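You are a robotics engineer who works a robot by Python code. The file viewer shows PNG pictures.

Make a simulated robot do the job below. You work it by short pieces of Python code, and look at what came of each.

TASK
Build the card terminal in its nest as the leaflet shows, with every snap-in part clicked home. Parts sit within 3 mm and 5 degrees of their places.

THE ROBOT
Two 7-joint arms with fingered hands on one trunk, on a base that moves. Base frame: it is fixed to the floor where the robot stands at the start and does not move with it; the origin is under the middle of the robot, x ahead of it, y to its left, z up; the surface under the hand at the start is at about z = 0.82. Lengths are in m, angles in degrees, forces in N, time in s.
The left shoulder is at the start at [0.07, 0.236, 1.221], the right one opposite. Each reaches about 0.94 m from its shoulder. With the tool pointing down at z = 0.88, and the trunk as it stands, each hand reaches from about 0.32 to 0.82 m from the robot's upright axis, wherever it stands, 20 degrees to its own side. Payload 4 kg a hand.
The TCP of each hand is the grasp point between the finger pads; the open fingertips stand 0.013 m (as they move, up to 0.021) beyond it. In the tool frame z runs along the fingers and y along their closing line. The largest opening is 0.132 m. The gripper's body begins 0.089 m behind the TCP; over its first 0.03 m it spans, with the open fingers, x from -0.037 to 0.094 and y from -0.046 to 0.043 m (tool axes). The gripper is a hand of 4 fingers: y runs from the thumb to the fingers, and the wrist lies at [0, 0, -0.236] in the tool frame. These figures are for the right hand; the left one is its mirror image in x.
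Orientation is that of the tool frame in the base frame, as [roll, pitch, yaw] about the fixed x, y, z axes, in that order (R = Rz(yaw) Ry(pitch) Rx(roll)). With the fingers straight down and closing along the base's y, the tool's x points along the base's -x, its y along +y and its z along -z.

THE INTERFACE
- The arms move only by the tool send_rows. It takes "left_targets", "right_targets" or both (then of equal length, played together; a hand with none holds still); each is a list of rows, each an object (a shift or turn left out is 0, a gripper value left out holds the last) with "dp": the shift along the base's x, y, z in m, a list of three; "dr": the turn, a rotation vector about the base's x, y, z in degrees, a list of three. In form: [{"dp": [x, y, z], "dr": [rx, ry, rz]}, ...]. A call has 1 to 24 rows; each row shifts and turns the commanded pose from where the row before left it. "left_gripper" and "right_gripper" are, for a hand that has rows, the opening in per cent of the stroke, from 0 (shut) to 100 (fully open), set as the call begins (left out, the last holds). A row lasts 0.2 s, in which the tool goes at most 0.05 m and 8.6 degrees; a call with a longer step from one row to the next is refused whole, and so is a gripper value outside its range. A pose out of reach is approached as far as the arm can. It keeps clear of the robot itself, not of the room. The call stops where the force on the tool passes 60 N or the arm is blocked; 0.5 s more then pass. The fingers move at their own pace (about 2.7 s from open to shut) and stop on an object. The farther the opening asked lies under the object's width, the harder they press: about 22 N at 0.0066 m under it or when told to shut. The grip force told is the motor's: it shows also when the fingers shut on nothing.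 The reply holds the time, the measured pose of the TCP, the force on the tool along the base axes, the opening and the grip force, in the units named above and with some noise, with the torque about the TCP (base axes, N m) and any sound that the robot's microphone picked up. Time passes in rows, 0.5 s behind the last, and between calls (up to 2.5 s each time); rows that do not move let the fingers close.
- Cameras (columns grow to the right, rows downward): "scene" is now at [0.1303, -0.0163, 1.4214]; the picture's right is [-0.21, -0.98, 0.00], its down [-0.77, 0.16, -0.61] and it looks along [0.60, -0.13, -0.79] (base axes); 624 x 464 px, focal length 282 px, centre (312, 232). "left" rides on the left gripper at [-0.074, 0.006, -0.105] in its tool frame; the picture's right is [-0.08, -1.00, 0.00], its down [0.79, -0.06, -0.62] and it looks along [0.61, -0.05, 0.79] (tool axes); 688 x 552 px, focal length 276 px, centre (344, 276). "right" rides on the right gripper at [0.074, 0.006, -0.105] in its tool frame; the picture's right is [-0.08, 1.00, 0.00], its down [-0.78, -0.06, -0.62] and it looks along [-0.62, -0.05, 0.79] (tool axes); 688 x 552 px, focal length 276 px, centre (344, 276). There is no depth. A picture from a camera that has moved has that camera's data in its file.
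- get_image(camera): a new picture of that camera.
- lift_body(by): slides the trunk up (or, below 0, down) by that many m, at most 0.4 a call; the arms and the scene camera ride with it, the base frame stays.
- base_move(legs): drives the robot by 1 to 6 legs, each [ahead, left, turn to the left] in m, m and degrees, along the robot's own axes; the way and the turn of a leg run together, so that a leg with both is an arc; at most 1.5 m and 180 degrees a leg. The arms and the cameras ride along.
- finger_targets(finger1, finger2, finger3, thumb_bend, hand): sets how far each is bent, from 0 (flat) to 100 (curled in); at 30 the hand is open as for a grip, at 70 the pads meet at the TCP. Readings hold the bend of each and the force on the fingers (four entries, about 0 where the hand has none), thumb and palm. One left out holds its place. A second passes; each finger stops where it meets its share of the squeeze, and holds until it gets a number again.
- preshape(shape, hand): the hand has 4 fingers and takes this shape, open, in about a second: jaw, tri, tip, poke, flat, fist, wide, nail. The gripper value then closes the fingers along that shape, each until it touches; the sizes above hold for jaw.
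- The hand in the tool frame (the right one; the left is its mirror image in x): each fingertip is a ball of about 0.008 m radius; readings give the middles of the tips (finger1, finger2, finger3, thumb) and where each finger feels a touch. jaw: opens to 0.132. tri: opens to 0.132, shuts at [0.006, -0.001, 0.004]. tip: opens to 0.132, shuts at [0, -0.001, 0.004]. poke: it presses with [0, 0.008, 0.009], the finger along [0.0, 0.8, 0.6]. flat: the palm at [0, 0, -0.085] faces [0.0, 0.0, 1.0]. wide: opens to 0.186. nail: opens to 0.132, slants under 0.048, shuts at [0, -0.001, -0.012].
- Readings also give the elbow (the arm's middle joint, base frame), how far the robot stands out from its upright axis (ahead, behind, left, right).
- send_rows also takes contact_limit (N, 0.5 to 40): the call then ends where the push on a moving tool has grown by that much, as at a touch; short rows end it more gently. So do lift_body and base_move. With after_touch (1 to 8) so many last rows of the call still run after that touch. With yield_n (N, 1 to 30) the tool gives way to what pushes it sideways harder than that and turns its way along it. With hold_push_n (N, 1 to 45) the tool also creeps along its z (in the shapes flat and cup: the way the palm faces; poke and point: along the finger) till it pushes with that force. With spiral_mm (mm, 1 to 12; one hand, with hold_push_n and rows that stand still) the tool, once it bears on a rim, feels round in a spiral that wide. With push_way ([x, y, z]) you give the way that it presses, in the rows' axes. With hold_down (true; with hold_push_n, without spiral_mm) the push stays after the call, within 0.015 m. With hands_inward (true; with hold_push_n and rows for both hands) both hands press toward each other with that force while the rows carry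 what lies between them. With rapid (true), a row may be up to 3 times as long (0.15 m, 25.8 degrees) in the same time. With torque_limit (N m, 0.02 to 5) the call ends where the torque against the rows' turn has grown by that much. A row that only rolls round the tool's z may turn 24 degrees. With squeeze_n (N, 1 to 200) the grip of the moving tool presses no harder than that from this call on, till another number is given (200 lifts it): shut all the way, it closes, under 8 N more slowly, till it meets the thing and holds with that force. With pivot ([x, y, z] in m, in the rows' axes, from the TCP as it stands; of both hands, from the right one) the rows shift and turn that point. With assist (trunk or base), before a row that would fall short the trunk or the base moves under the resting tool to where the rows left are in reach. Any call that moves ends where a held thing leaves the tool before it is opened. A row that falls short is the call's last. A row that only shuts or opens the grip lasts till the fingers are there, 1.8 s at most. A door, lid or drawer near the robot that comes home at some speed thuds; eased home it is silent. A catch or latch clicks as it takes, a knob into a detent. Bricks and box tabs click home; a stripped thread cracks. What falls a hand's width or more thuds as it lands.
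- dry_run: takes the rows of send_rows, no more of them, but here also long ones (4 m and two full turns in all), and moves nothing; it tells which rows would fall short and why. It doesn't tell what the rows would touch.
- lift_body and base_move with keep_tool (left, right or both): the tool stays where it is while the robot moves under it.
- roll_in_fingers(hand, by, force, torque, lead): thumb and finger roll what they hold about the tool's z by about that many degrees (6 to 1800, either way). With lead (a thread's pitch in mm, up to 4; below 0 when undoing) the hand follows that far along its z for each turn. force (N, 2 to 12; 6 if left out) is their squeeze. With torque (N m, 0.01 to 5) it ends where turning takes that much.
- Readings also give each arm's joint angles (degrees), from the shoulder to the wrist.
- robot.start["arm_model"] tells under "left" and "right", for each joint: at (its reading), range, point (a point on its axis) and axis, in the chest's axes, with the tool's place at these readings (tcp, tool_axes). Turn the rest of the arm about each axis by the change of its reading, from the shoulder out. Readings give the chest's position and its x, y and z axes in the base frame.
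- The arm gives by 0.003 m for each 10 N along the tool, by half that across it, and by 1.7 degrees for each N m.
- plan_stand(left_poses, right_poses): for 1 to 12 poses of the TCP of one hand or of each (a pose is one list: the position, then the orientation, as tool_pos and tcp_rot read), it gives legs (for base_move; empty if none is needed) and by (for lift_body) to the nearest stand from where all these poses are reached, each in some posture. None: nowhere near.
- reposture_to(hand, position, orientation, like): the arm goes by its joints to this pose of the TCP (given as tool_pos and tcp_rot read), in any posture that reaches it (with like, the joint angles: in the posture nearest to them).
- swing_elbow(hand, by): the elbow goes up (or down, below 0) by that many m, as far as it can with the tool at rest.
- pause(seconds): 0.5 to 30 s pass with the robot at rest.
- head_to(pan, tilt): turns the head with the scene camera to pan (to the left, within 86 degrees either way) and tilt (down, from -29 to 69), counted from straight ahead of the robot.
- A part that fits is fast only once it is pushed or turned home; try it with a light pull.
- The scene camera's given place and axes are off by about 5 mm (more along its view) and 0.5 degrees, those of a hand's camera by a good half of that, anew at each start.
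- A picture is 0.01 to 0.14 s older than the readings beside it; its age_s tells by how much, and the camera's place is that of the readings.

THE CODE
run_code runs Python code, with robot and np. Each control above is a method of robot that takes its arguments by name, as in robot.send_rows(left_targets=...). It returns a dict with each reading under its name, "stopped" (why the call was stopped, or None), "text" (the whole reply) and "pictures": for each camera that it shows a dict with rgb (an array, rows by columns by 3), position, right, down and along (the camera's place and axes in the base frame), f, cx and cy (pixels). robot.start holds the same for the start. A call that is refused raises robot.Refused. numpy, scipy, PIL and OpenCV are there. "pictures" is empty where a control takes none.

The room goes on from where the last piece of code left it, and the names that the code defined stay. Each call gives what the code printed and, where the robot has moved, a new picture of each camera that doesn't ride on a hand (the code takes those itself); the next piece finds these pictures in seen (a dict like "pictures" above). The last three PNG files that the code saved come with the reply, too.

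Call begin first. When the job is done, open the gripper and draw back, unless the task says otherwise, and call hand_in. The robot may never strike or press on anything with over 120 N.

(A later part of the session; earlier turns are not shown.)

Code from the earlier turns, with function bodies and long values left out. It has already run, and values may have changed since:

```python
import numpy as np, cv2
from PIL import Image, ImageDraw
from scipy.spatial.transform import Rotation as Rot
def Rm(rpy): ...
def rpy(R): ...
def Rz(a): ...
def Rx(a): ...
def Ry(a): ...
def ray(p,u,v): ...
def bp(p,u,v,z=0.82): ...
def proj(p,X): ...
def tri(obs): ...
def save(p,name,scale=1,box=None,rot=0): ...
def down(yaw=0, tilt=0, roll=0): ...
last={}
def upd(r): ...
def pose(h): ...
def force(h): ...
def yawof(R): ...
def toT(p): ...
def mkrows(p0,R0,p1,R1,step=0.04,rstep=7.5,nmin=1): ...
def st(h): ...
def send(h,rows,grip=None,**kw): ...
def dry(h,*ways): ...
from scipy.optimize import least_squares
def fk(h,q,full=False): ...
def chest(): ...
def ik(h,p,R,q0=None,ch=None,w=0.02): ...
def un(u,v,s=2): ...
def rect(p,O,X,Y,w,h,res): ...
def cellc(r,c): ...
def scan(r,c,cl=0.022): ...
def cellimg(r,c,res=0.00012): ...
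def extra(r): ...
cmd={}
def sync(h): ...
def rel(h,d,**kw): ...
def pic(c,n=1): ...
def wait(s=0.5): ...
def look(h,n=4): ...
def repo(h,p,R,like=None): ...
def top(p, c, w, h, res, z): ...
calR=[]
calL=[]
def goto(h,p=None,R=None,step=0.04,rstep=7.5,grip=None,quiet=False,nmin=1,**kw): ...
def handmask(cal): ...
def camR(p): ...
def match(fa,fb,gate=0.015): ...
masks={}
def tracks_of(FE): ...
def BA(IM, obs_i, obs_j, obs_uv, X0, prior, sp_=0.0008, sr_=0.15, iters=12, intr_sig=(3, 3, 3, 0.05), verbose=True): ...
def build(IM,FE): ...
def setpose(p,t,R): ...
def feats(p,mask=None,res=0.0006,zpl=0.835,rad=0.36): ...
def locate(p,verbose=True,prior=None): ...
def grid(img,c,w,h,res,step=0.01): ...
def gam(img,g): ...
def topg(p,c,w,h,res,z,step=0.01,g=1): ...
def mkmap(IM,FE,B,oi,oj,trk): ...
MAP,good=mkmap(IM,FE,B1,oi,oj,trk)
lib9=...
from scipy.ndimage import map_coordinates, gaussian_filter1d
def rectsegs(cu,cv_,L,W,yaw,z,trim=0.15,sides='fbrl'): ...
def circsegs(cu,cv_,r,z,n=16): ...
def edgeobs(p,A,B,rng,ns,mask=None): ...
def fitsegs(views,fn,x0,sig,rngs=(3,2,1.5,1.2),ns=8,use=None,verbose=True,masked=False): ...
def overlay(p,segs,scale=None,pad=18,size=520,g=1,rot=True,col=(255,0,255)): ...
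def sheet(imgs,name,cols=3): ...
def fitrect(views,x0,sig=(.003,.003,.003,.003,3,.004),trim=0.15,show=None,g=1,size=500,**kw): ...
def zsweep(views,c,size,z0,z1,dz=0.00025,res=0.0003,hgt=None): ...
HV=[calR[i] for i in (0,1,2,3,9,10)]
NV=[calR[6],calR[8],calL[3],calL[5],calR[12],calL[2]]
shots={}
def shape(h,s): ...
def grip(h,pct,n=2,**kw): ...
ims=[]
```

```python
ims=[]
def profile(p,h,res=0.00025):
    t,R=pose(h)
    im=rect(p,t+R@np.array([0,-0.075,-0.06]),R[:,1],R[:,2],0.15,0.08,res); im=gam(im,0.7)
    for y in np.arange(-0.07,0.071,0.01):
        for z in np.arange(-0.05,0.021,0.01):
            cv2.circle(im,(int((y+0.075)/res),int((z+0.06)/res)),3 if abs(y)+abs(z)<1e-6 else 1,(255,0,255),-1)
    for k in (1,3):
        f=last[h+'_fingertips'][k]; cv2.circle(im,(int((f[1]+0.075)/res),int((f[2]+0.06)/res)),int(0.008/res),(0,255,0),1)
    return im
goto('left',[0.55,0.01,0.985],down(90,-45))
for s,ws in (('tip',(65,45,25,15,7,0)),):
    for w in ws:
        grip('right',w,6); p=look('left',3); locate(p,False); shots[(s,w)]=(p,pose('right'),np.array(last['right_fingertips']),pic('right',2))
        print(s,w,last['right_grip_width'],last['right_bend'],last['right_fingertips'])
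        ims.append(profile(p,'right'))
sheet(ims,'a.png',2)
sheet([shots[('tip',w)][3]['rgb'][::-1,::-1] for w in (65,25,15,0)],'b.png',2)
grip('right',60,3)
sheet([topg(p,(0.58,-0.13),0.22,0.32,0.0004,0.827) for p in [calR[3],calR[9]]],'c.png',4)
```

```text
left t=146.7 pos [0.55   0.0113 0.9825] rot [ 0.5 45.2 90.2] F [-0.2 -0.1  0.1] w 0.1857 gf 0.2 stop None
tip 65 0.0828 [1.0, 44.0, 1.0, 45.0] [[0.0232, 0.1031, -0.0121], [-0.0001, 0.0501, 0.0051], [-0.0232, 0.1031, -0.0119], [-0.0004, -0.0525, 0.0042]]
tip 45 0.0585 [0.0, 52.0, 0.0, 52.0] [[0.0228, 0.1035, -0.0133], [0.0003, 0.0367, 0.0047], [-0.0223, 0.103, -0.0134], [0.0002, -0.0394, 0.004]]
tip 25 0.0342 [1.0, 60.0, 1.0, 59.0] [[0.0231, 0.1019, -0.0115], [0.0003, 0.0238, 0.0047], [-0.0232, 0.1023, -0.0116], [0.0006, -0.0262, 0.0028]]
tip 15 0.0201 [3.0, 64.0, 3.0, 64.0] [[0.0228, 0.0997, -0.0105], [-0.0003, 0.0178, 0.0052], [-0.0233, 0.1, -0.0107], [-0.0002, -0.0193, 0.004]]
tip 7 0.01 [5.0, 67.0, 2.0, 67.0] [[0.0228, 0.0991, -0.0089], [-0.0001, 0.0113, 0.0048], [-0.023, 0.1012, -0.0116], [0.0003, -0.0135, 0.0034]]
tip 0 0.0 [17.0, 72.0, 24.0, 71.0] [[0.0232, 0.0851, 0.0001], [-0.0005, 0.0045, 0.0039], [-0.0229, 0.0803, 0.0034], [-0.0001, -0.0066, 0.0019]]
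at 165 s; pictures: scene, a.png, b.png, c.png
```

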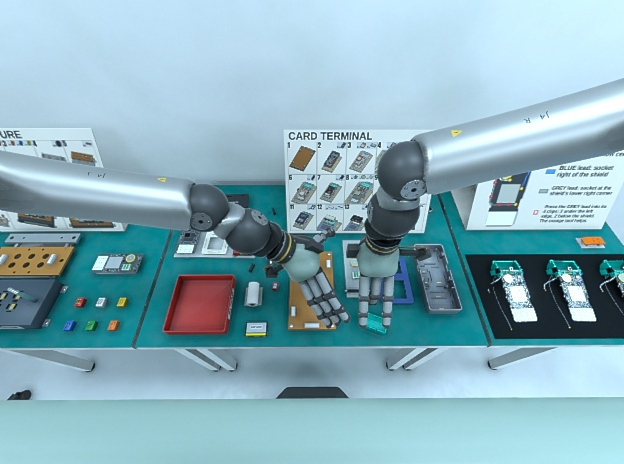

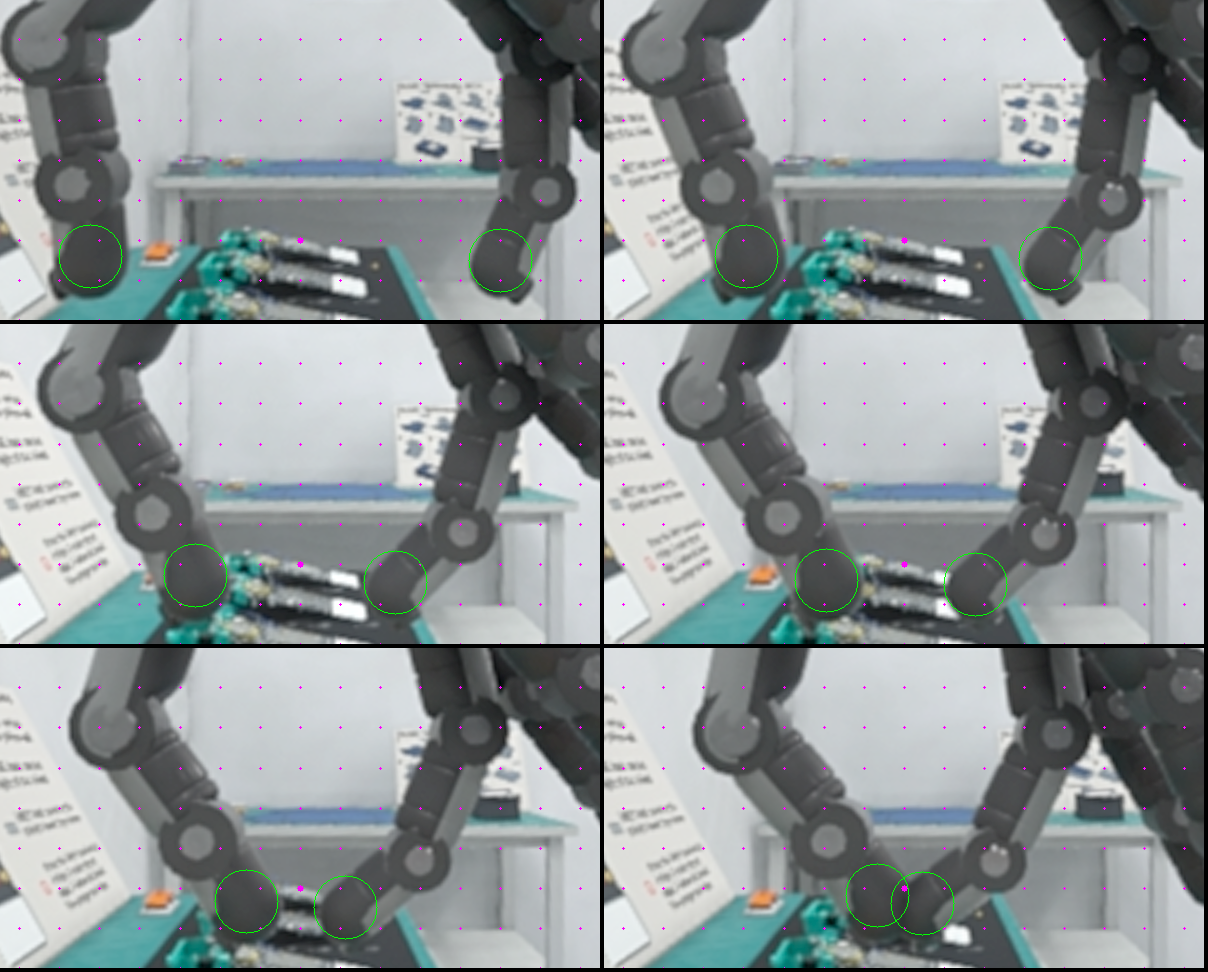

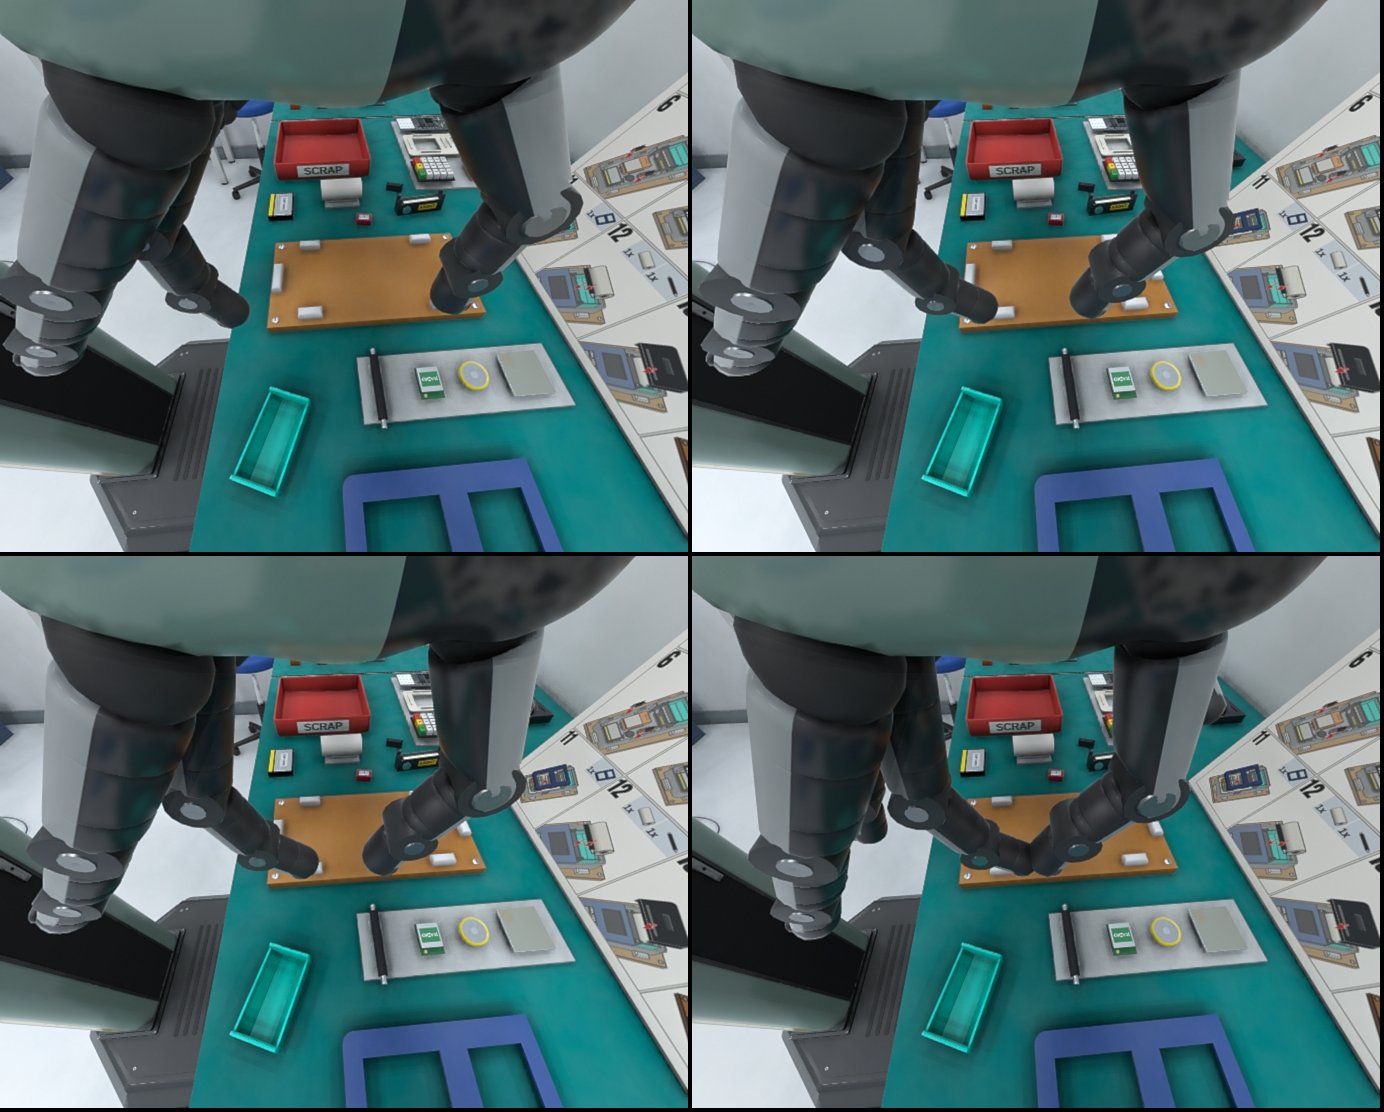

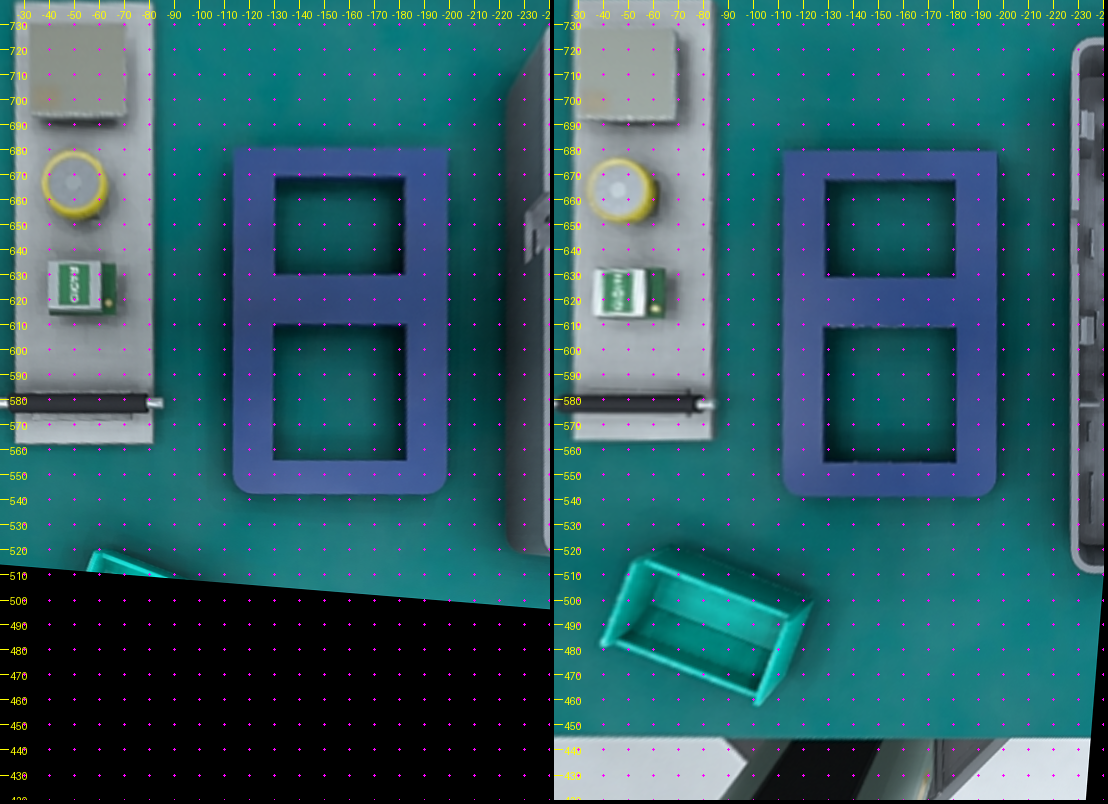

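```python
lib10 = r'''
def shape(h,s):
    r=upd(robot.preshape(shape=s,hand=h)); extra(r); return r
def grip(h,pct,n=2,**kw):
    r=send(h,[{'dp':[0,0,0]}]*n,pct,**kw); return r
def mm(w): return float(np.clip(w/1.32,0,100))
def here(h,n=3,verbose=True):
    p=look(h,n); locate(p,verbose)
    if p['nin']>=8: cmd[h]=(p['true'][0].copy(),p['true'][1].copy())
    return p
def servo(h,p,R,**kw):
    goto(h,p,R,quiet=True,**kw); q=here(h,2,False)
    goto(h,p,R,quiet=True,step=0.01); return here(h)
def hs(h):
    print('   ',h,last[h+'_shape'],'w',last[h+'_grip_width'],'gf',last[h+'_gripper_force'],'ff',last[h+'_finger forces'],'tips',np.round(np.array(last[h+'_fingertips'])*1e3,1).tolist())
def tipsW(h):
    t,R=cmd[h]; return t+np.array(last[h+'_fingertips'])@R.T
def forget(u0,u1,v0,v1,zmin=0.80):
    X=MAP['X']; k=~((X[:,0]>u0)&(X[:,0]<u1)&(X[:,1]>v0)&(X[:,1]<v1)&(X[:,2]>zmin)); MAP['X']=X[k]; MAP['D']=MAP['D'][k]
def view(p,name='a.png',s=1.6,g=1,box=None):
    a=gam(p['rgb'],g)
    if p['cam']!='scene': a=a[::-1,::-1]
    save(a,name,s,box)
def zoom(p,X,half=0.04,size=640,g=1):
    X=np.array(X,float); c=proj(p,X); hs_=half*p['f']/((X-p['position'])@p['along']); s=size/(2*hs_)
    M=np.array([[s,0,-(c[0]-hs_-0.5)*s-0.5],[0,s,-(c[1]-hs_-0.5)*s-0.5]])
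    img=cv2.warpAffine(gam(p['rgb'],g),M,(size,size),flags=cv2.INTER_CUBIC)
    return img[::-1,::-1].copy() if p['cam']!='scene' else img
'''
open('lib10.py','w').write(lib10); exec(lib10)
goto('left',[0.58,0.24,0.97],down(90,-10))
shape('right','jaw'); grip('right',mm(102),4)
p=servo('right',[0.608,-0.2683,0.875],down(-0.08)); hs('right'); print(tipsW('right'))
view(p)
```

```text
left t=166.5 pos [0.5814 0.2417 0.9682] rot [ 0.3 10.1 90.1] F [-0.1  0.5 -0.1] w 0.1857 gf 0.1 stop None
locate: in 115/132 corr [ 0.37  0.2  -0.12] [-0.02 -0.01  0.05] sd [0.09 0.09 0.13] tcp [ 0.6074 -0.2688  0.8751] [0.18 0.19 0.05]
    right jaw w 0.103 gf 0.0 ff [0.0, 0.0, 0.0, 0.0, 0.1, 0.0] tips [[22.7, 59.1, 4.8], [0.3, 60.2, 4.9], [-22.7, 58.8, 4.9], [0.2, -61.3, 3.9]]
[[ 0.5846 -0.2097  0.8705]
 [ 0.607  -0.2086  0.8704]
 [ 0.63   -0.2099  0.8703]
 [ 0.6072 -0.3301  0.871 ]]
at 175 s; pictures: scene, a.png
```

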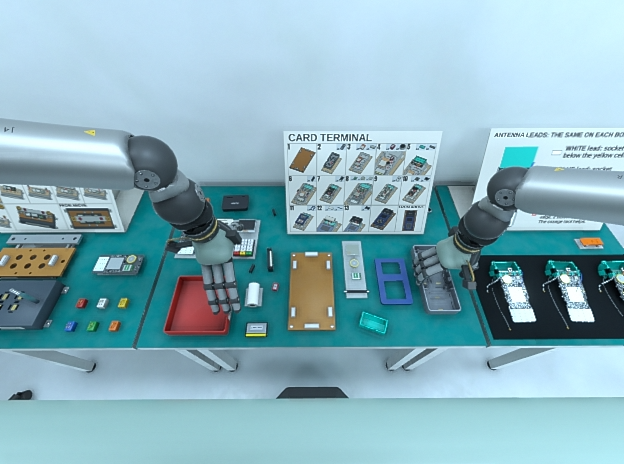

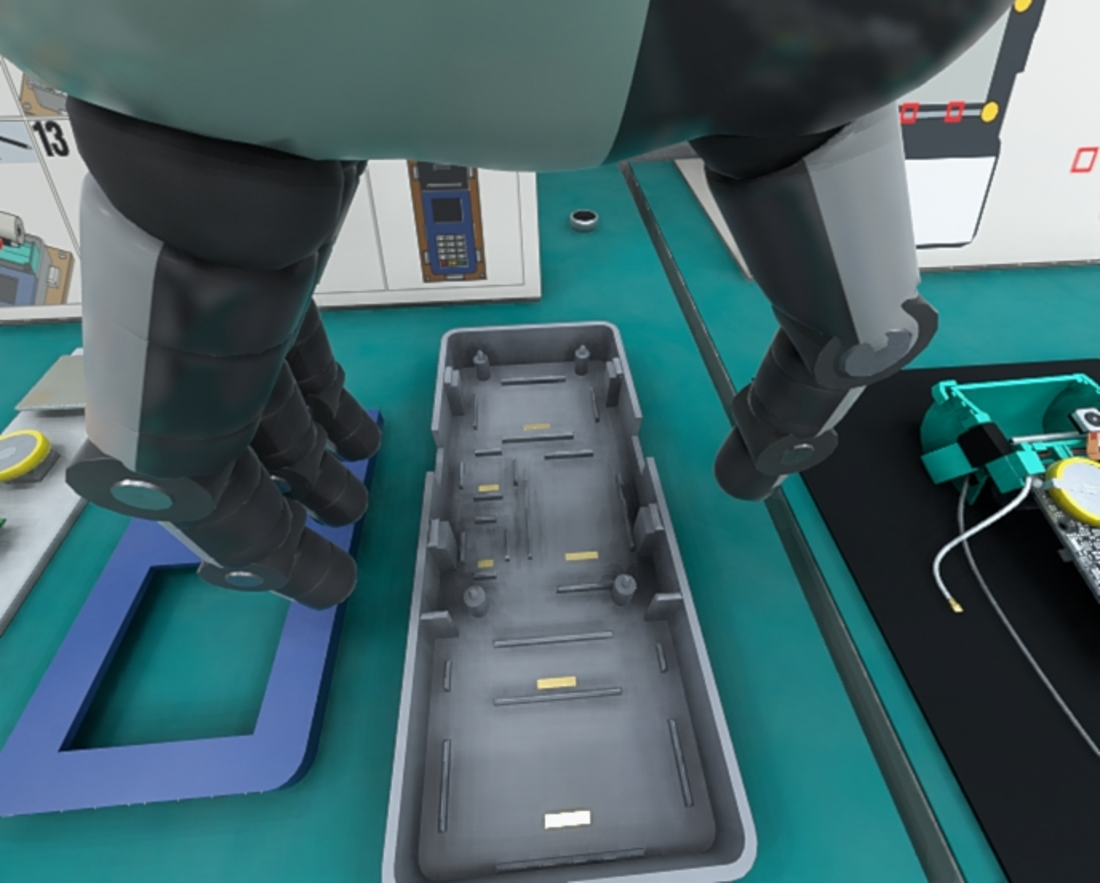

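```python
grip('right',mm(96),3)
goto('right',[0.604,-0.2683,0.839],down(-0.08),step=0.005,contact_limit=3)
p=here('right')
grip('right',0,8,squeeze_n=12); hs('right'); st('right')
p=here('right'); view(p)
```

```text
right t=178.0 pos [ 0.6036 -0.2679  0.8391] rot [-0.2 -0.4 -0.3] F [0.  0.3 0. ] w 0.0954 gf 0.1 stop None
locate: in 36/42 corr [ 0.18 -0.61 -0.56] [ 0.02 -0.   -0.02] sd [0.13 0.1  0.16] tcp [ 0.6039 -0.2685  0.8388] [-0.18 -0.4  -0.32]
    right jaw w 0.079 gf 11.9 ff [3.6, 3.5, 3.6, 0.0, 10.8, 0.0] tips [[23.0, 47.1, 6.3], [0.7, 46.9, 6.2], [-23.3, 47.7, 6.4], [0.4, -50.3, 4.2]]
right t=181.1 pos [ 0.6037 -0.2679  0.8396] rot [-0.3 -0.4 -0.3] F [-0.4 -0.5  1.5] w 0.079 gf 11.9 stop None
locate: in 35/46 corr [ 0.2  -0.26 -0.54] [ 0.01 -0.   -0.05] sd [0.16 0.12 0.18] tcp [ 0.6039 -0.2682  0.8391] [-0.29 -0.4  -0.35]
at 182 s; pictures: scene, a.png
```

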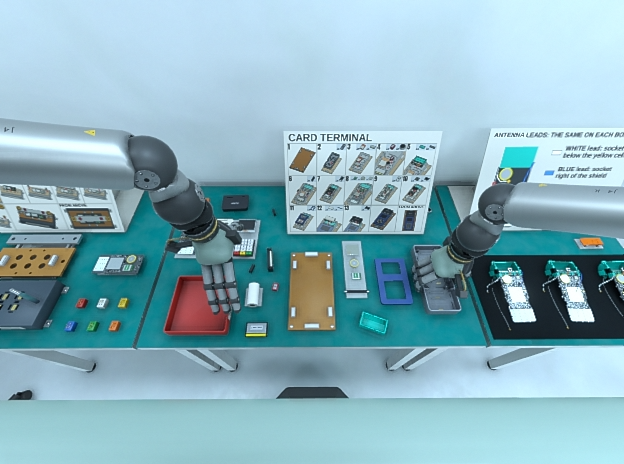

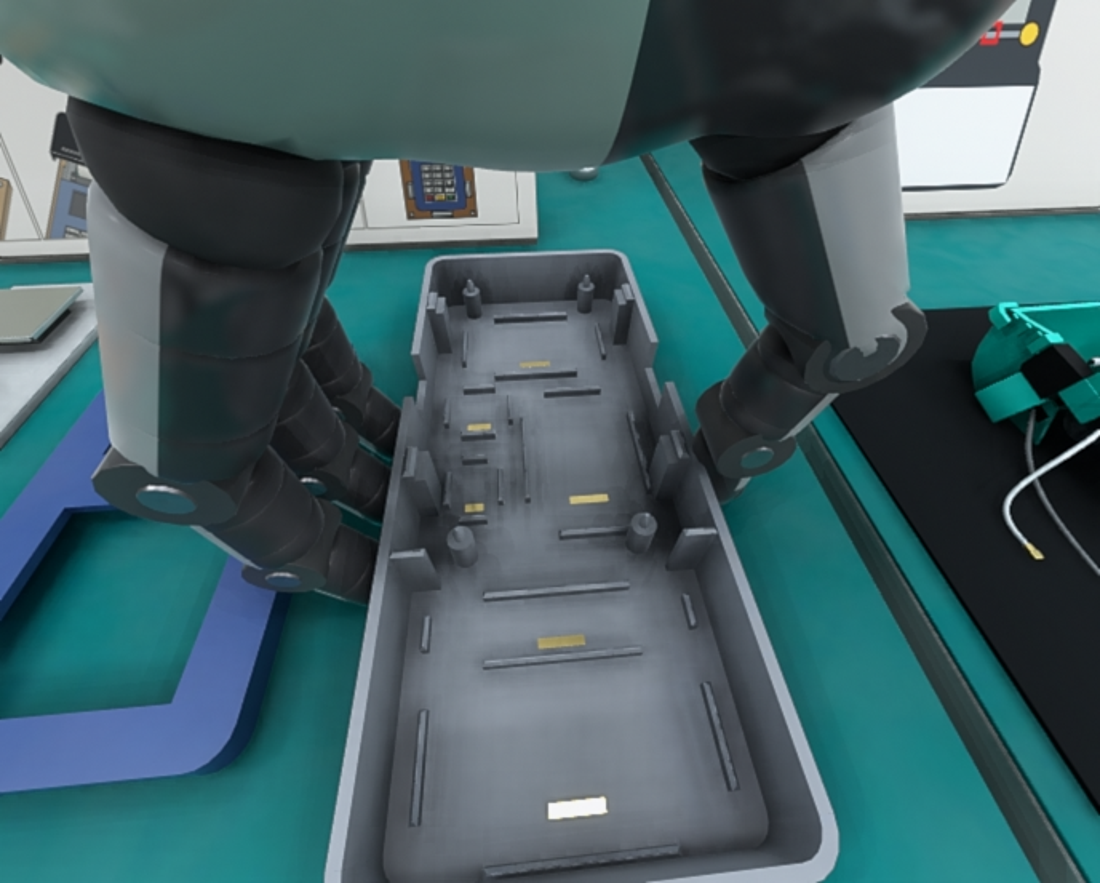

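```python
lib11 = r'''
def xform(segs,t,R): return [(t+R@A,t+R@B) for A,B in segs]
def fitpose(views,segs,t0,R0,sig=(.002,.002,.002,2,2,2),show=None,g=1,size=600,**kw):
    fn=lambda x:xform(segs,x[:3],Rot.from_rotvec(x[3:],degrees=True).as_matrix()@R0)
    x=fitsegs(views,fn,np.r_[t0,0,0,0],sig,verbose=False,**kw)
    t=x[:3];R=Rot.from_rotvec(x[3:],degrees=True).as_matrix()@R0
    print('pose',t,rpy(R).round(2),'moved',((t-t0)*1e3).round(2),x[3:].round(2))
    if show: sheet([overlay(p,fn(x),g=g,size=size) for p in views[:6]],show)
    return t,R
held={}
def sethold(h,t,R,tcp=None):
    p,Rt=tcp if tcp is not None else cmd[h]; held[h]=(Rt.T@(np.array(t)-p),Rt.T@R)
def partpose(h,tcp=None):
    p,Rt=tcp if tcp is not None else cmd[h]; return p+Rt@held[h][0],Rt@held[h][1]
def tcpfor(h,t,R):
    Rt=R@held[h][1].T; return np.array(t)-Rt@held[h][0],Rt
def turnto(h,p,yaw0,yaw1,R1=None,**kw):
    # go by way of the middle yaw so that the turn's sense is fixed
    p0=cmd[h][0]; goto(h,(p0+np.array(p))/2,down((yaw0+yaw1)/2),quiet=True,**kw); return goto(h,p,R1 if R1 is not None else down(yaw1),**kw)
'''
open('lib11.py','w').write(lib11); exec(lib11)
RIM=rectsegs(0,0,0.1961,0.0842,0,0,trim=0.12)
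t,R=fitpose([p],RIM,np.array([0.6160,-0.2685,0.8454]),Rz(180-0.08))
sethold('right',t,R)
rel('right',[0,0,0.02],step=0.006); rel('right',[0,0,0.07],step=0.02); hs('right')
forget(0.51,0.72,-0.32,-0.22)
NEST=np.array([0.58925,0.0696,0.8295]); NYAW=-0.10
tp,TR=tcpfor('right',NEST+[0,0,0.026+0.03],Rz(NYAW)); print(tp,yawof(TR))
turnto('right',[tp[0],tp[1],0.93],0,180,TR,step=0.025,rstep=6)
p=servo('right',tp,TR,step=0.015); pl=here('left')
t,R=fitpose([p,pl],RIM,*partpose('right'),show='a.png',size=750)
```

```text
pose [ 0.616  -0.2688  0.8455] [ -0.08   0.03 179.94] moved [ 0.02 -0.34  0.08] [ 0.08 -0.03  0.02]
right t=182.8 pos [ 0.6034 -0.2675  0.8578] rot [-0.2 -0.4 -0.3] F [ 0.  -0.7 -0.7] w 0.0787 gf 11.7 stop None
right t=184.2 pos [ 0.6029 -0.2695  0.9294] rot [-0.2 -0.4 -0.3] F [ 0.5  0.2 -0.2] w 0.0787 gf 12.0 stop None
    right jaw w 0.0787 gf 12.0 ff [3.7, 3.5, 3.7, 0.1, 11.0, 0.0] tips [[23.0, 47.1, 6.3], [0.7, 46.9, 6.2], [-23.3, 47.7, 6.4], [0.4, -50.3, 4.2]]
[0.6014 0.069  0.8791] [ -0.3609  -0.3705 179.6137]
right t=192.1 pos [0.6008 0.0684 0.9288] rot [ -0.4  -0.2 179.6] F [ 0.  -0.1 -0.8] w 0.0787 gf 12.1 stop None
locate: in 14/26 corr [-0.1   1.34 -0.13] [ 0.02  0.01 -0.  ] sd [0.13 0.18 0.18] tcp [0.6015 0.07   0.8796] [ -0.22  -0.71 179.6 ]
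locate: in 149/162 corr [ 0.58  0.99 -0.39] [-0.01 -0.04  0.04] sd [0.15 0.13 0.18] tcp [0.5811 0.2432 0.968 ] [ 0.26 10.11 90.13]
pose [0.5893 0.0706 0.886 ] [ 0.08  0.1  -0.12] moved [-0.12 -0.11 -0.01] [ 0.22 -0.23 -0.  ]
at 195 s; pictures: scene, a.png
```

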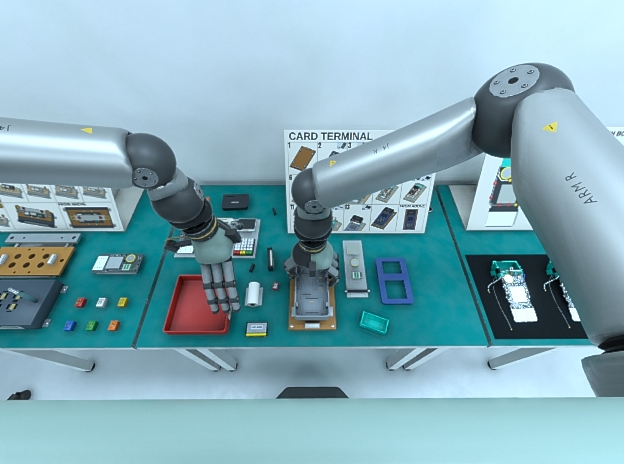

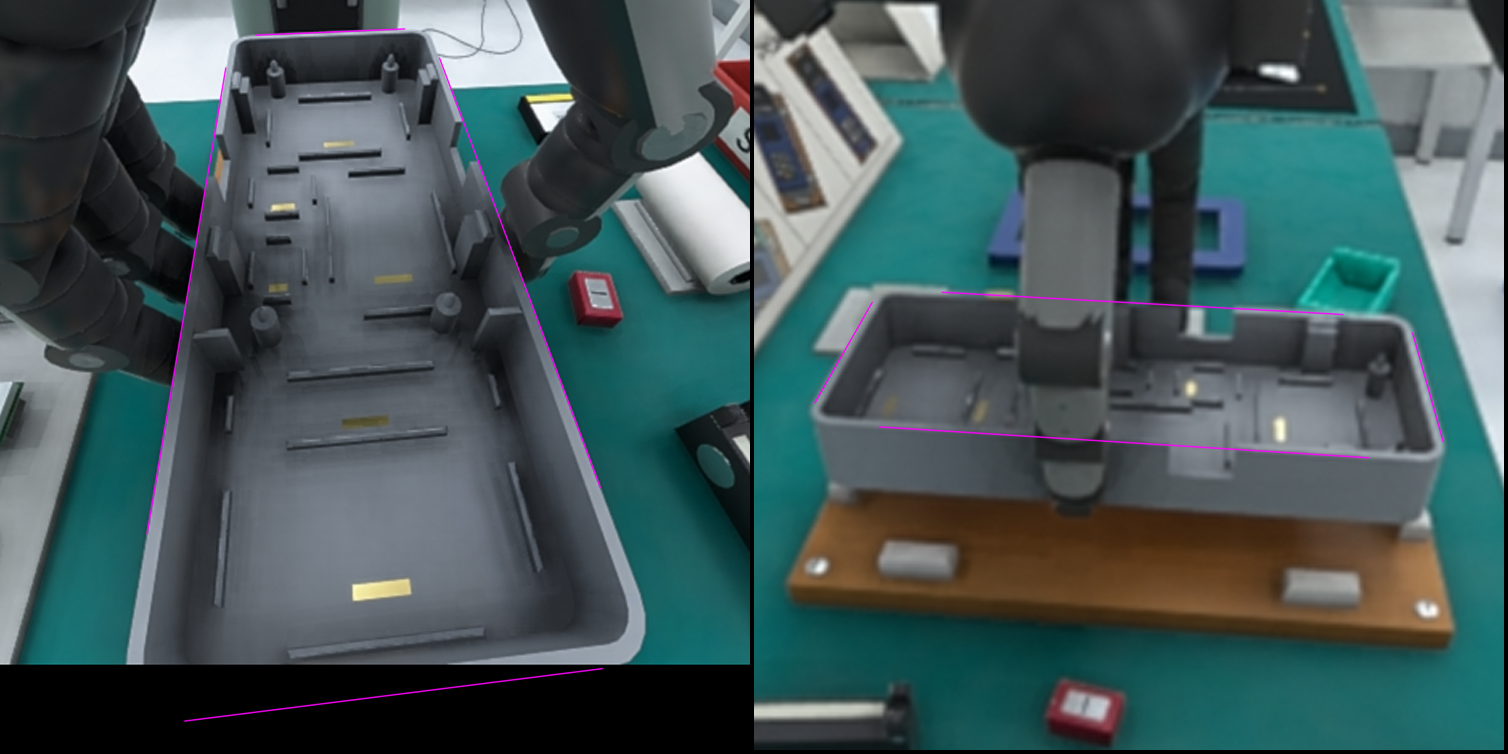

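```python
sethold('right',t,R)
def align(h,segs,tt,RR,obs=None,n=2,show=None,tol=0.0003,**kw):
    for i in range(n):
        goto(h,*tcpfor(h,tt,RR),step=0.006,quiet=True)
        p=here(h,3,False); V=[p]
        if obs: V.append(here(obs,3,False))
        t,R=fitpose(V,segs,*partpose(h),show=show,**kw); sethold(h,t,R)
        print('  err mm',((t-tt)*1e3).round(2),'nin',[v['nin'] for v in V])
        if np.linalg.norm((t-tt)[:2])<tol: break
    return V
V=align('right',RIM,NEST+[0,0,0.026+0.011],Rz(NYAW),'left',n=3)
r=goto('right',*tcpfor('right',NEST+[0,0,0.026-0.002],Rz(NYAW)),step=0.002,contact_limit=4)
p=here('right'); pl=here('left')
t,R=fitpose([p,pl],RIM,*partpose('right'),show='a.png',size=750)
```

```text
pose [0.5896 0.0693 0.8669] [-0.1   0.11 -0.08] moved [ 0.33 -0.32  0.39] [-0.1   0.11  0.02]
  err mm [ 0.33 -0.32  0.39] nin [4, 143]
pose [0.5893 0.0691 0.8657] [-0.13 -0.34 -0.15] moved [ 0.   -0.53 -0.85] [-0.13 -0.34 -0.05]
  err mm [ 0.   -0.53 -0.85] nin [6, 139]
pose [0.5894 0.0694 0.8672] [ 0.11  0.38 -0.22] moved [ 0.1  -0.19  0.73] [ 0.11  0.38 -0.12]
  err mm [ 0.1  -0.19  0.73] nin [2, 147]
   >> stopped in row 7 (right hand): the force on the tool changed by as much as was asked; the commanded pose now lies on the row's line, as far along as the tool got
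right t=202.9 pos [0.6007 0.0679 0.8491] rot [ -0.4  -0.5 179.7] F [-0.2  0.3  0.6] w 0.0784 gf 11.9 stop stopped in row 7 (right hand): the force on the tool changed by as much as was asked; the commanded pose now lies on the row's line, as far along as the tool got
locate: in 6/14 corr [ 0.02  1.37 -0.44] [ 0.01  0.   -0.  ] sd [0.19 0.24 0.25] tcp [0.6007 0.0692 0.8488] [ -0.41  -0.5  179.7 ]
locate: in 146/163 corr [ 0.67  1.05 -0.33] [-0.01 -0.04  0.04] sd [0.15 0.13 0.18] tcp [0.5811 0.2432 0.9681] [ 0.26 10.11 90.13]
pose [0.589  0.067  0.8558] [ 0.16 -0.01 -0.02] moved [ 0.07 -0.37 -0.01] [ 0.02 -0.06  0.14]
at 204 s; pictures: scene, a.png
```

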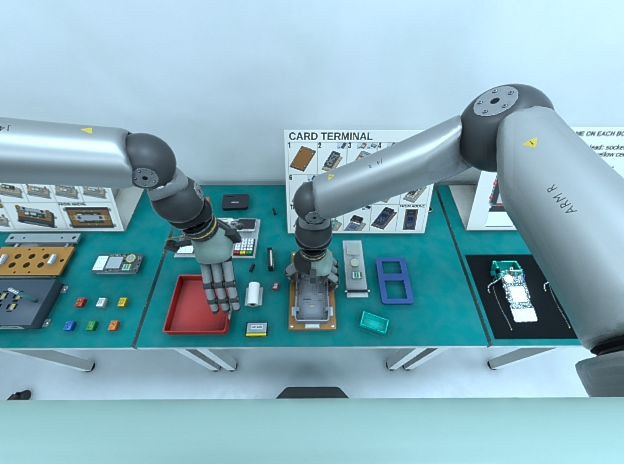

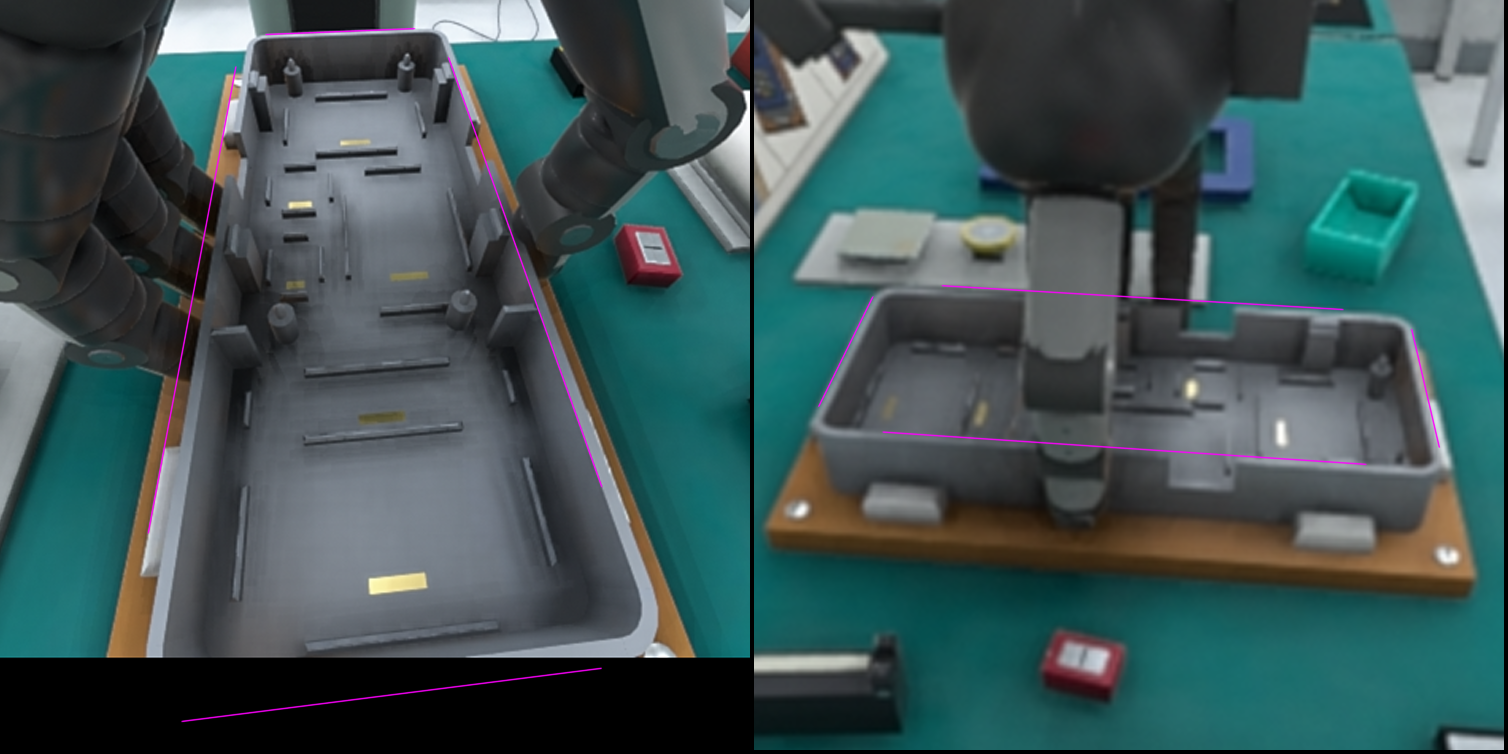

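```python
grip('right',mm(100),5); hs('right')
rel('right',[0,0,0.05],step=0.012)
shape('right','wide')
KF=[]
for p_,R_ in [([0.60,0.069,0.90],down(180)),([0.53,0.069,0.90],down(180)),([0.59,0.04,0.90],down(135)),([0.59,0.07,0.90],down(90)),([0.59,0.12,0.90],down(90)),([0.60,0.08,0.90],down(45)),([0.57,0.069,0.90],down(0)),([0.66,0.069,0.90],down(0))]:
    if len(KF)==2: goto('left',[0.58,0.38,1.0],down(90))
    goto('right',p_,R_,quiet=True); KF.append(here('right',4))
t,R=fitpose([KF[i] for i in (0,1,3,4,6,7)],RIM,NEST+[0,0,0.026],Rz(NYAW),show='a.png',size=500,masked=True)
HO,HR=t-[0,0,0.026],Rz(rpy(R)[2])
```

```text
right jaw w 0.0998 gf 0.1 ff [0.0, 0.0, 0.1, 0.0, 0.1, 0.0] tips [[23.0, 57.6, 6.3], [0.2, 56.4, 6.4], [-22.8, 57.4, 5.5], [-0.2, -59.3, 4.1]]
right t=207.8 pos [0.601  0.07   0.8983] rot [ -0.6  -0.6 179.4] F [ 0.2 -0.1  0. ] w 0.0998 gf 0.1 stop None
locate: in 15/33 corr [0.21 0.4  0.68] [ 0.01  0.01 -0.01] sd [0.14 0.19 0.2 ] tcp [0.6001 0.0704 0.8987] [  -0.21    0.09 -179.91]
locate: in 19/35 corr [-1.01  0.42  0.23] [0.   0.01 0.  ] sd [0.21 0.24 0.27] tcp [0.5313 0.0693 0.9008] [  -0.2     0.09 -179.9 ]
left t=213.0 pos [0.5784 0.3764 0.9997] rot [ 0.2  0.2 90. ] F [-0.2  0.1 -0.5] w 0.1857 gf 0.1 stop None
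locate: in 24/39 corr [0.32 0.71 0.69] [ 0.01 -0.    0.02] sd [0.17 0.18 0.19] tcp [0.5895 0.0399 0.9003] [  0.39  -0.01 134.72]
locate: in 64/81 corr [-0.05  2.1   0.37] [0.03 0.01 0.  ] sd [0.19 0.13 0.14] tcp [0.5898 0.0695 0.9002] [ 0.01 -0.03 90.2 ]
locate: in 57/78 corr [0.62 0.   0.88] [ 0.01 -0.01 -0.  ] sd [0.16 0.14 0.14] tcp [0.5899 0.1213 0.8996] [-0.01 -0.01 90.2 ]
locate: in 132/202 corr [ 0.58 -0.78  0.2 ] [ 0.01 -0.02  0.  ] sd [0.11 0.13 0.14] tcp [0.6003 0.0789 0.9008] [-0.01  0.18 44.9 ]
locate: in 234/276 corr [0.64 0.12 0.44] [-0.02 -0.    0.03] sd [0.16 0.16 0.17] tcp [0.5697 0.0685 0.9003] [-0.12 -0.   -0.07]
locate: in 377/438 corr [ 0.22 -0.73 -0.16] [-0.04  0.01  0.05] sd [0.09 0.07 0.09] tcp [0.6608 0.0688 0.8998] [-0.14  0.01 -0.05]
pose [0.5886 0.0699 0.8554] [-0.05 -0.07 -0.16] moved [-0.6   0.34 -0.05] [-0.06 -0.07 -0.06]
at 225 s; pictures: scene, a.png
```

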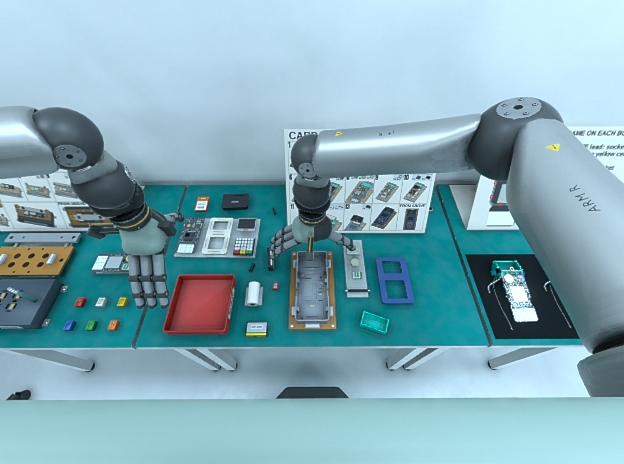

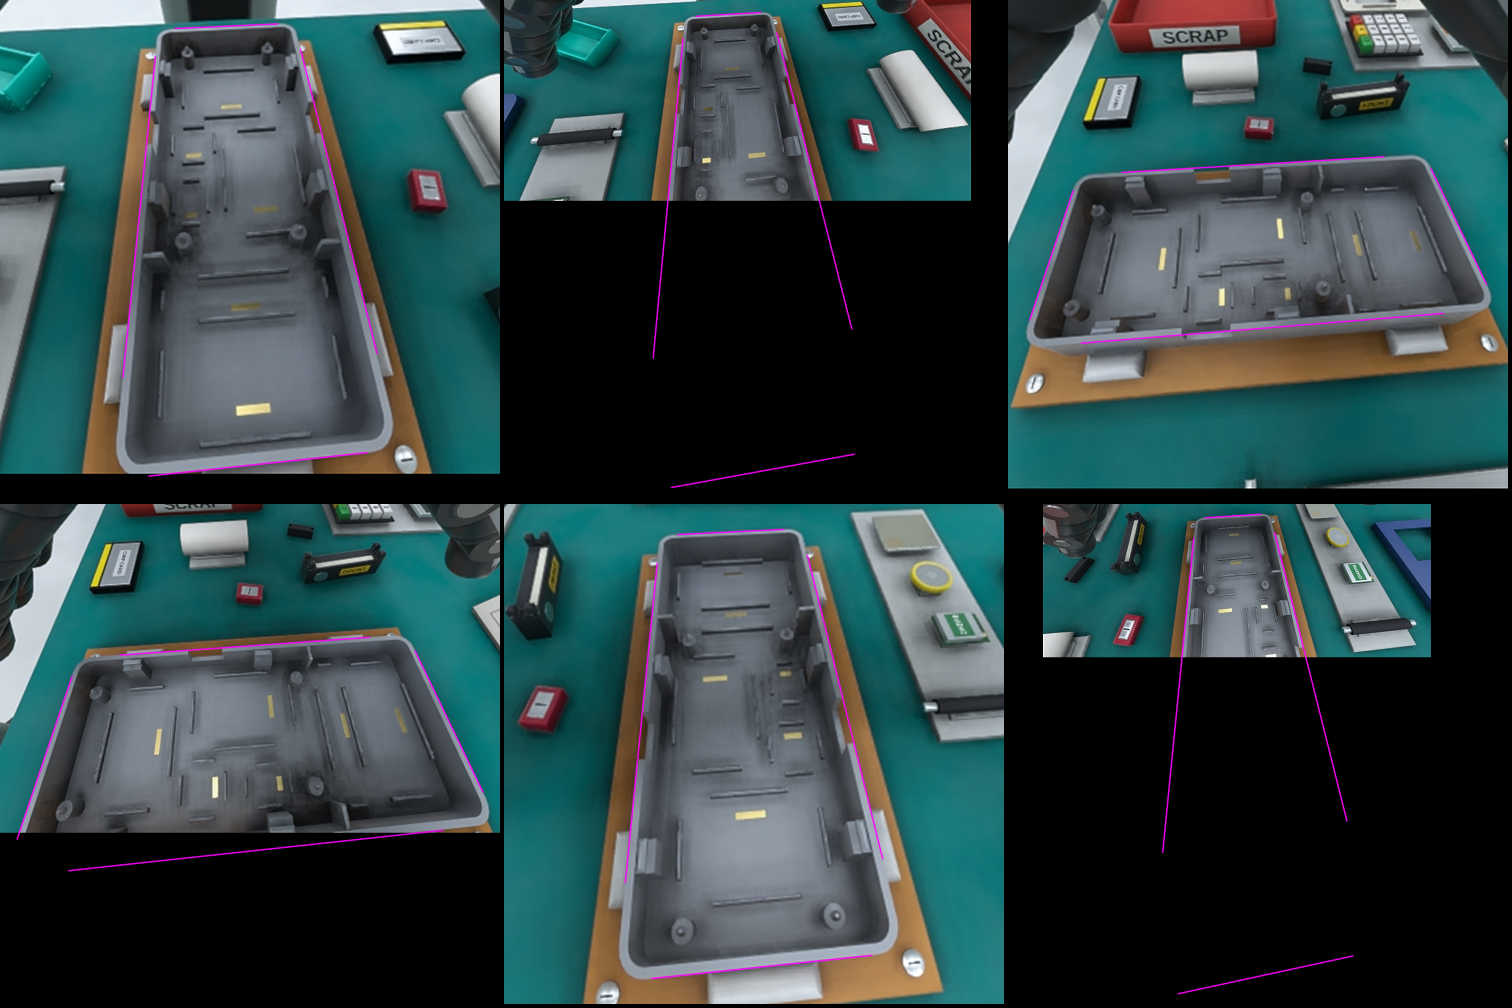

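```python
lib12 = r'''
def H(a,b,z): return HO+HR@np.array([a,b,z])/1000
def toH(X): return (np.array(X)-HO)@HR*1000
def ortho(p,O,R,a0,a1,b0,b1,z,res=0.12,g=1,step=5,lab=True,gain=1):
    # frame O,R ; mm ; up=+a, left=+b
    img=rect(p,O+R@np.array([a1,b1,z])/1000,-R[:,1],-R[:,0],(b1-b0)/1000,(a1-a0)/1000,res/1000)
    img=np.clip(gam(img,g).astype(float)*gain,0,255).astype(np.uint8)
    im=Image.fromarray(img); d=ImageDraw.Draw(im)
    for b in np.arange(np.ceil(b0/step)*step,b1,step):
        x=(b1-b)/res; big=abs(b)%(2*step)<1e-6
        if big: d.line([(x,0),(x,8)],fill=(255,255,0)); d.text((x-8,9),'%g'%b,fill=(255,255,0))
        for a in np.arange(np.ceil(a0/step)*step,a1,step):
            y=(a1-a)/res
            if big and abs(a)%(2*step)<1e-6: d.ellipse([x-1.5,y-1.5,x+1.5,y+1.5],fill=(255,0,255))
            else: d.point([(x,y)],fill=(255,0,255))
    for a in np.arange(np.ceil(a0/step/2)*step*2,a1,step*2):
        y=(a1-a)/res; d.line([(0,y),(8,y)],fill=(255,255,0)); d.text((10,y-5),'%g'%a,fill=(255,255,0))
    return np.array(im)
def oh(p,*a,**k): return ortho(p,HO,HR,*a,**k)
def ow(p,*a,**k): return ortho(p,np.zeros(3),np.eye(3),*a,**k)
'''
open('lib12.py','w').write(lib12); exec(lib12)
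for p_,R_ in [([0.685,0.069,0.872],down(0)),([0.63,0.069,0.872],down(0)),([0.57,0.069,0.872],down(0))]:
    goto('right',p_,R_,quiet=True); KF.append(here('right',6))
sheet([oh(KF[10],-100,0,-45,45,3,g=0.8,res=0.115),oh(KF[9],-40,60,-45,45,3,g=0.8,res=0.115)],'a.png')
sheet([oh(KF[8],10,105,-45,45,3,g=0.8,res=0.115),oh(KF[0],10,105,-45,45,3,g=0.8,res=0.115)],'b.png')
view(KF[10],'c.png',2,g=0.8)
```

```text
locate: in 175/239 corr [-0.13 -0.67  0.27] [-0.04 -0.    0.02] sd [0.09 0.07 0.08] tcp [0.6853 0.0688 0.8721] [ 0.26 -0.2  -0.08]
locate: in 178/232 corr [-1.12 -0.01 -0.45] [ 0.02 -0.01 -0.01] sd [0.12 0.1  0.12] tcp [0.6295 0.0699 0.8724] [-0.28  0.19 -0.11]
locate: in 129/151 corr [ 0.15  0.16 -0.02] [-0.01 -0.01  0.01] sd [0.13 0.13 0.15] tcp [0.5695 0.0686 0.8724] [ 0.19 -0.31  0.41]
at 229 s; pictures: scene, a.png, b.png, c.png
```

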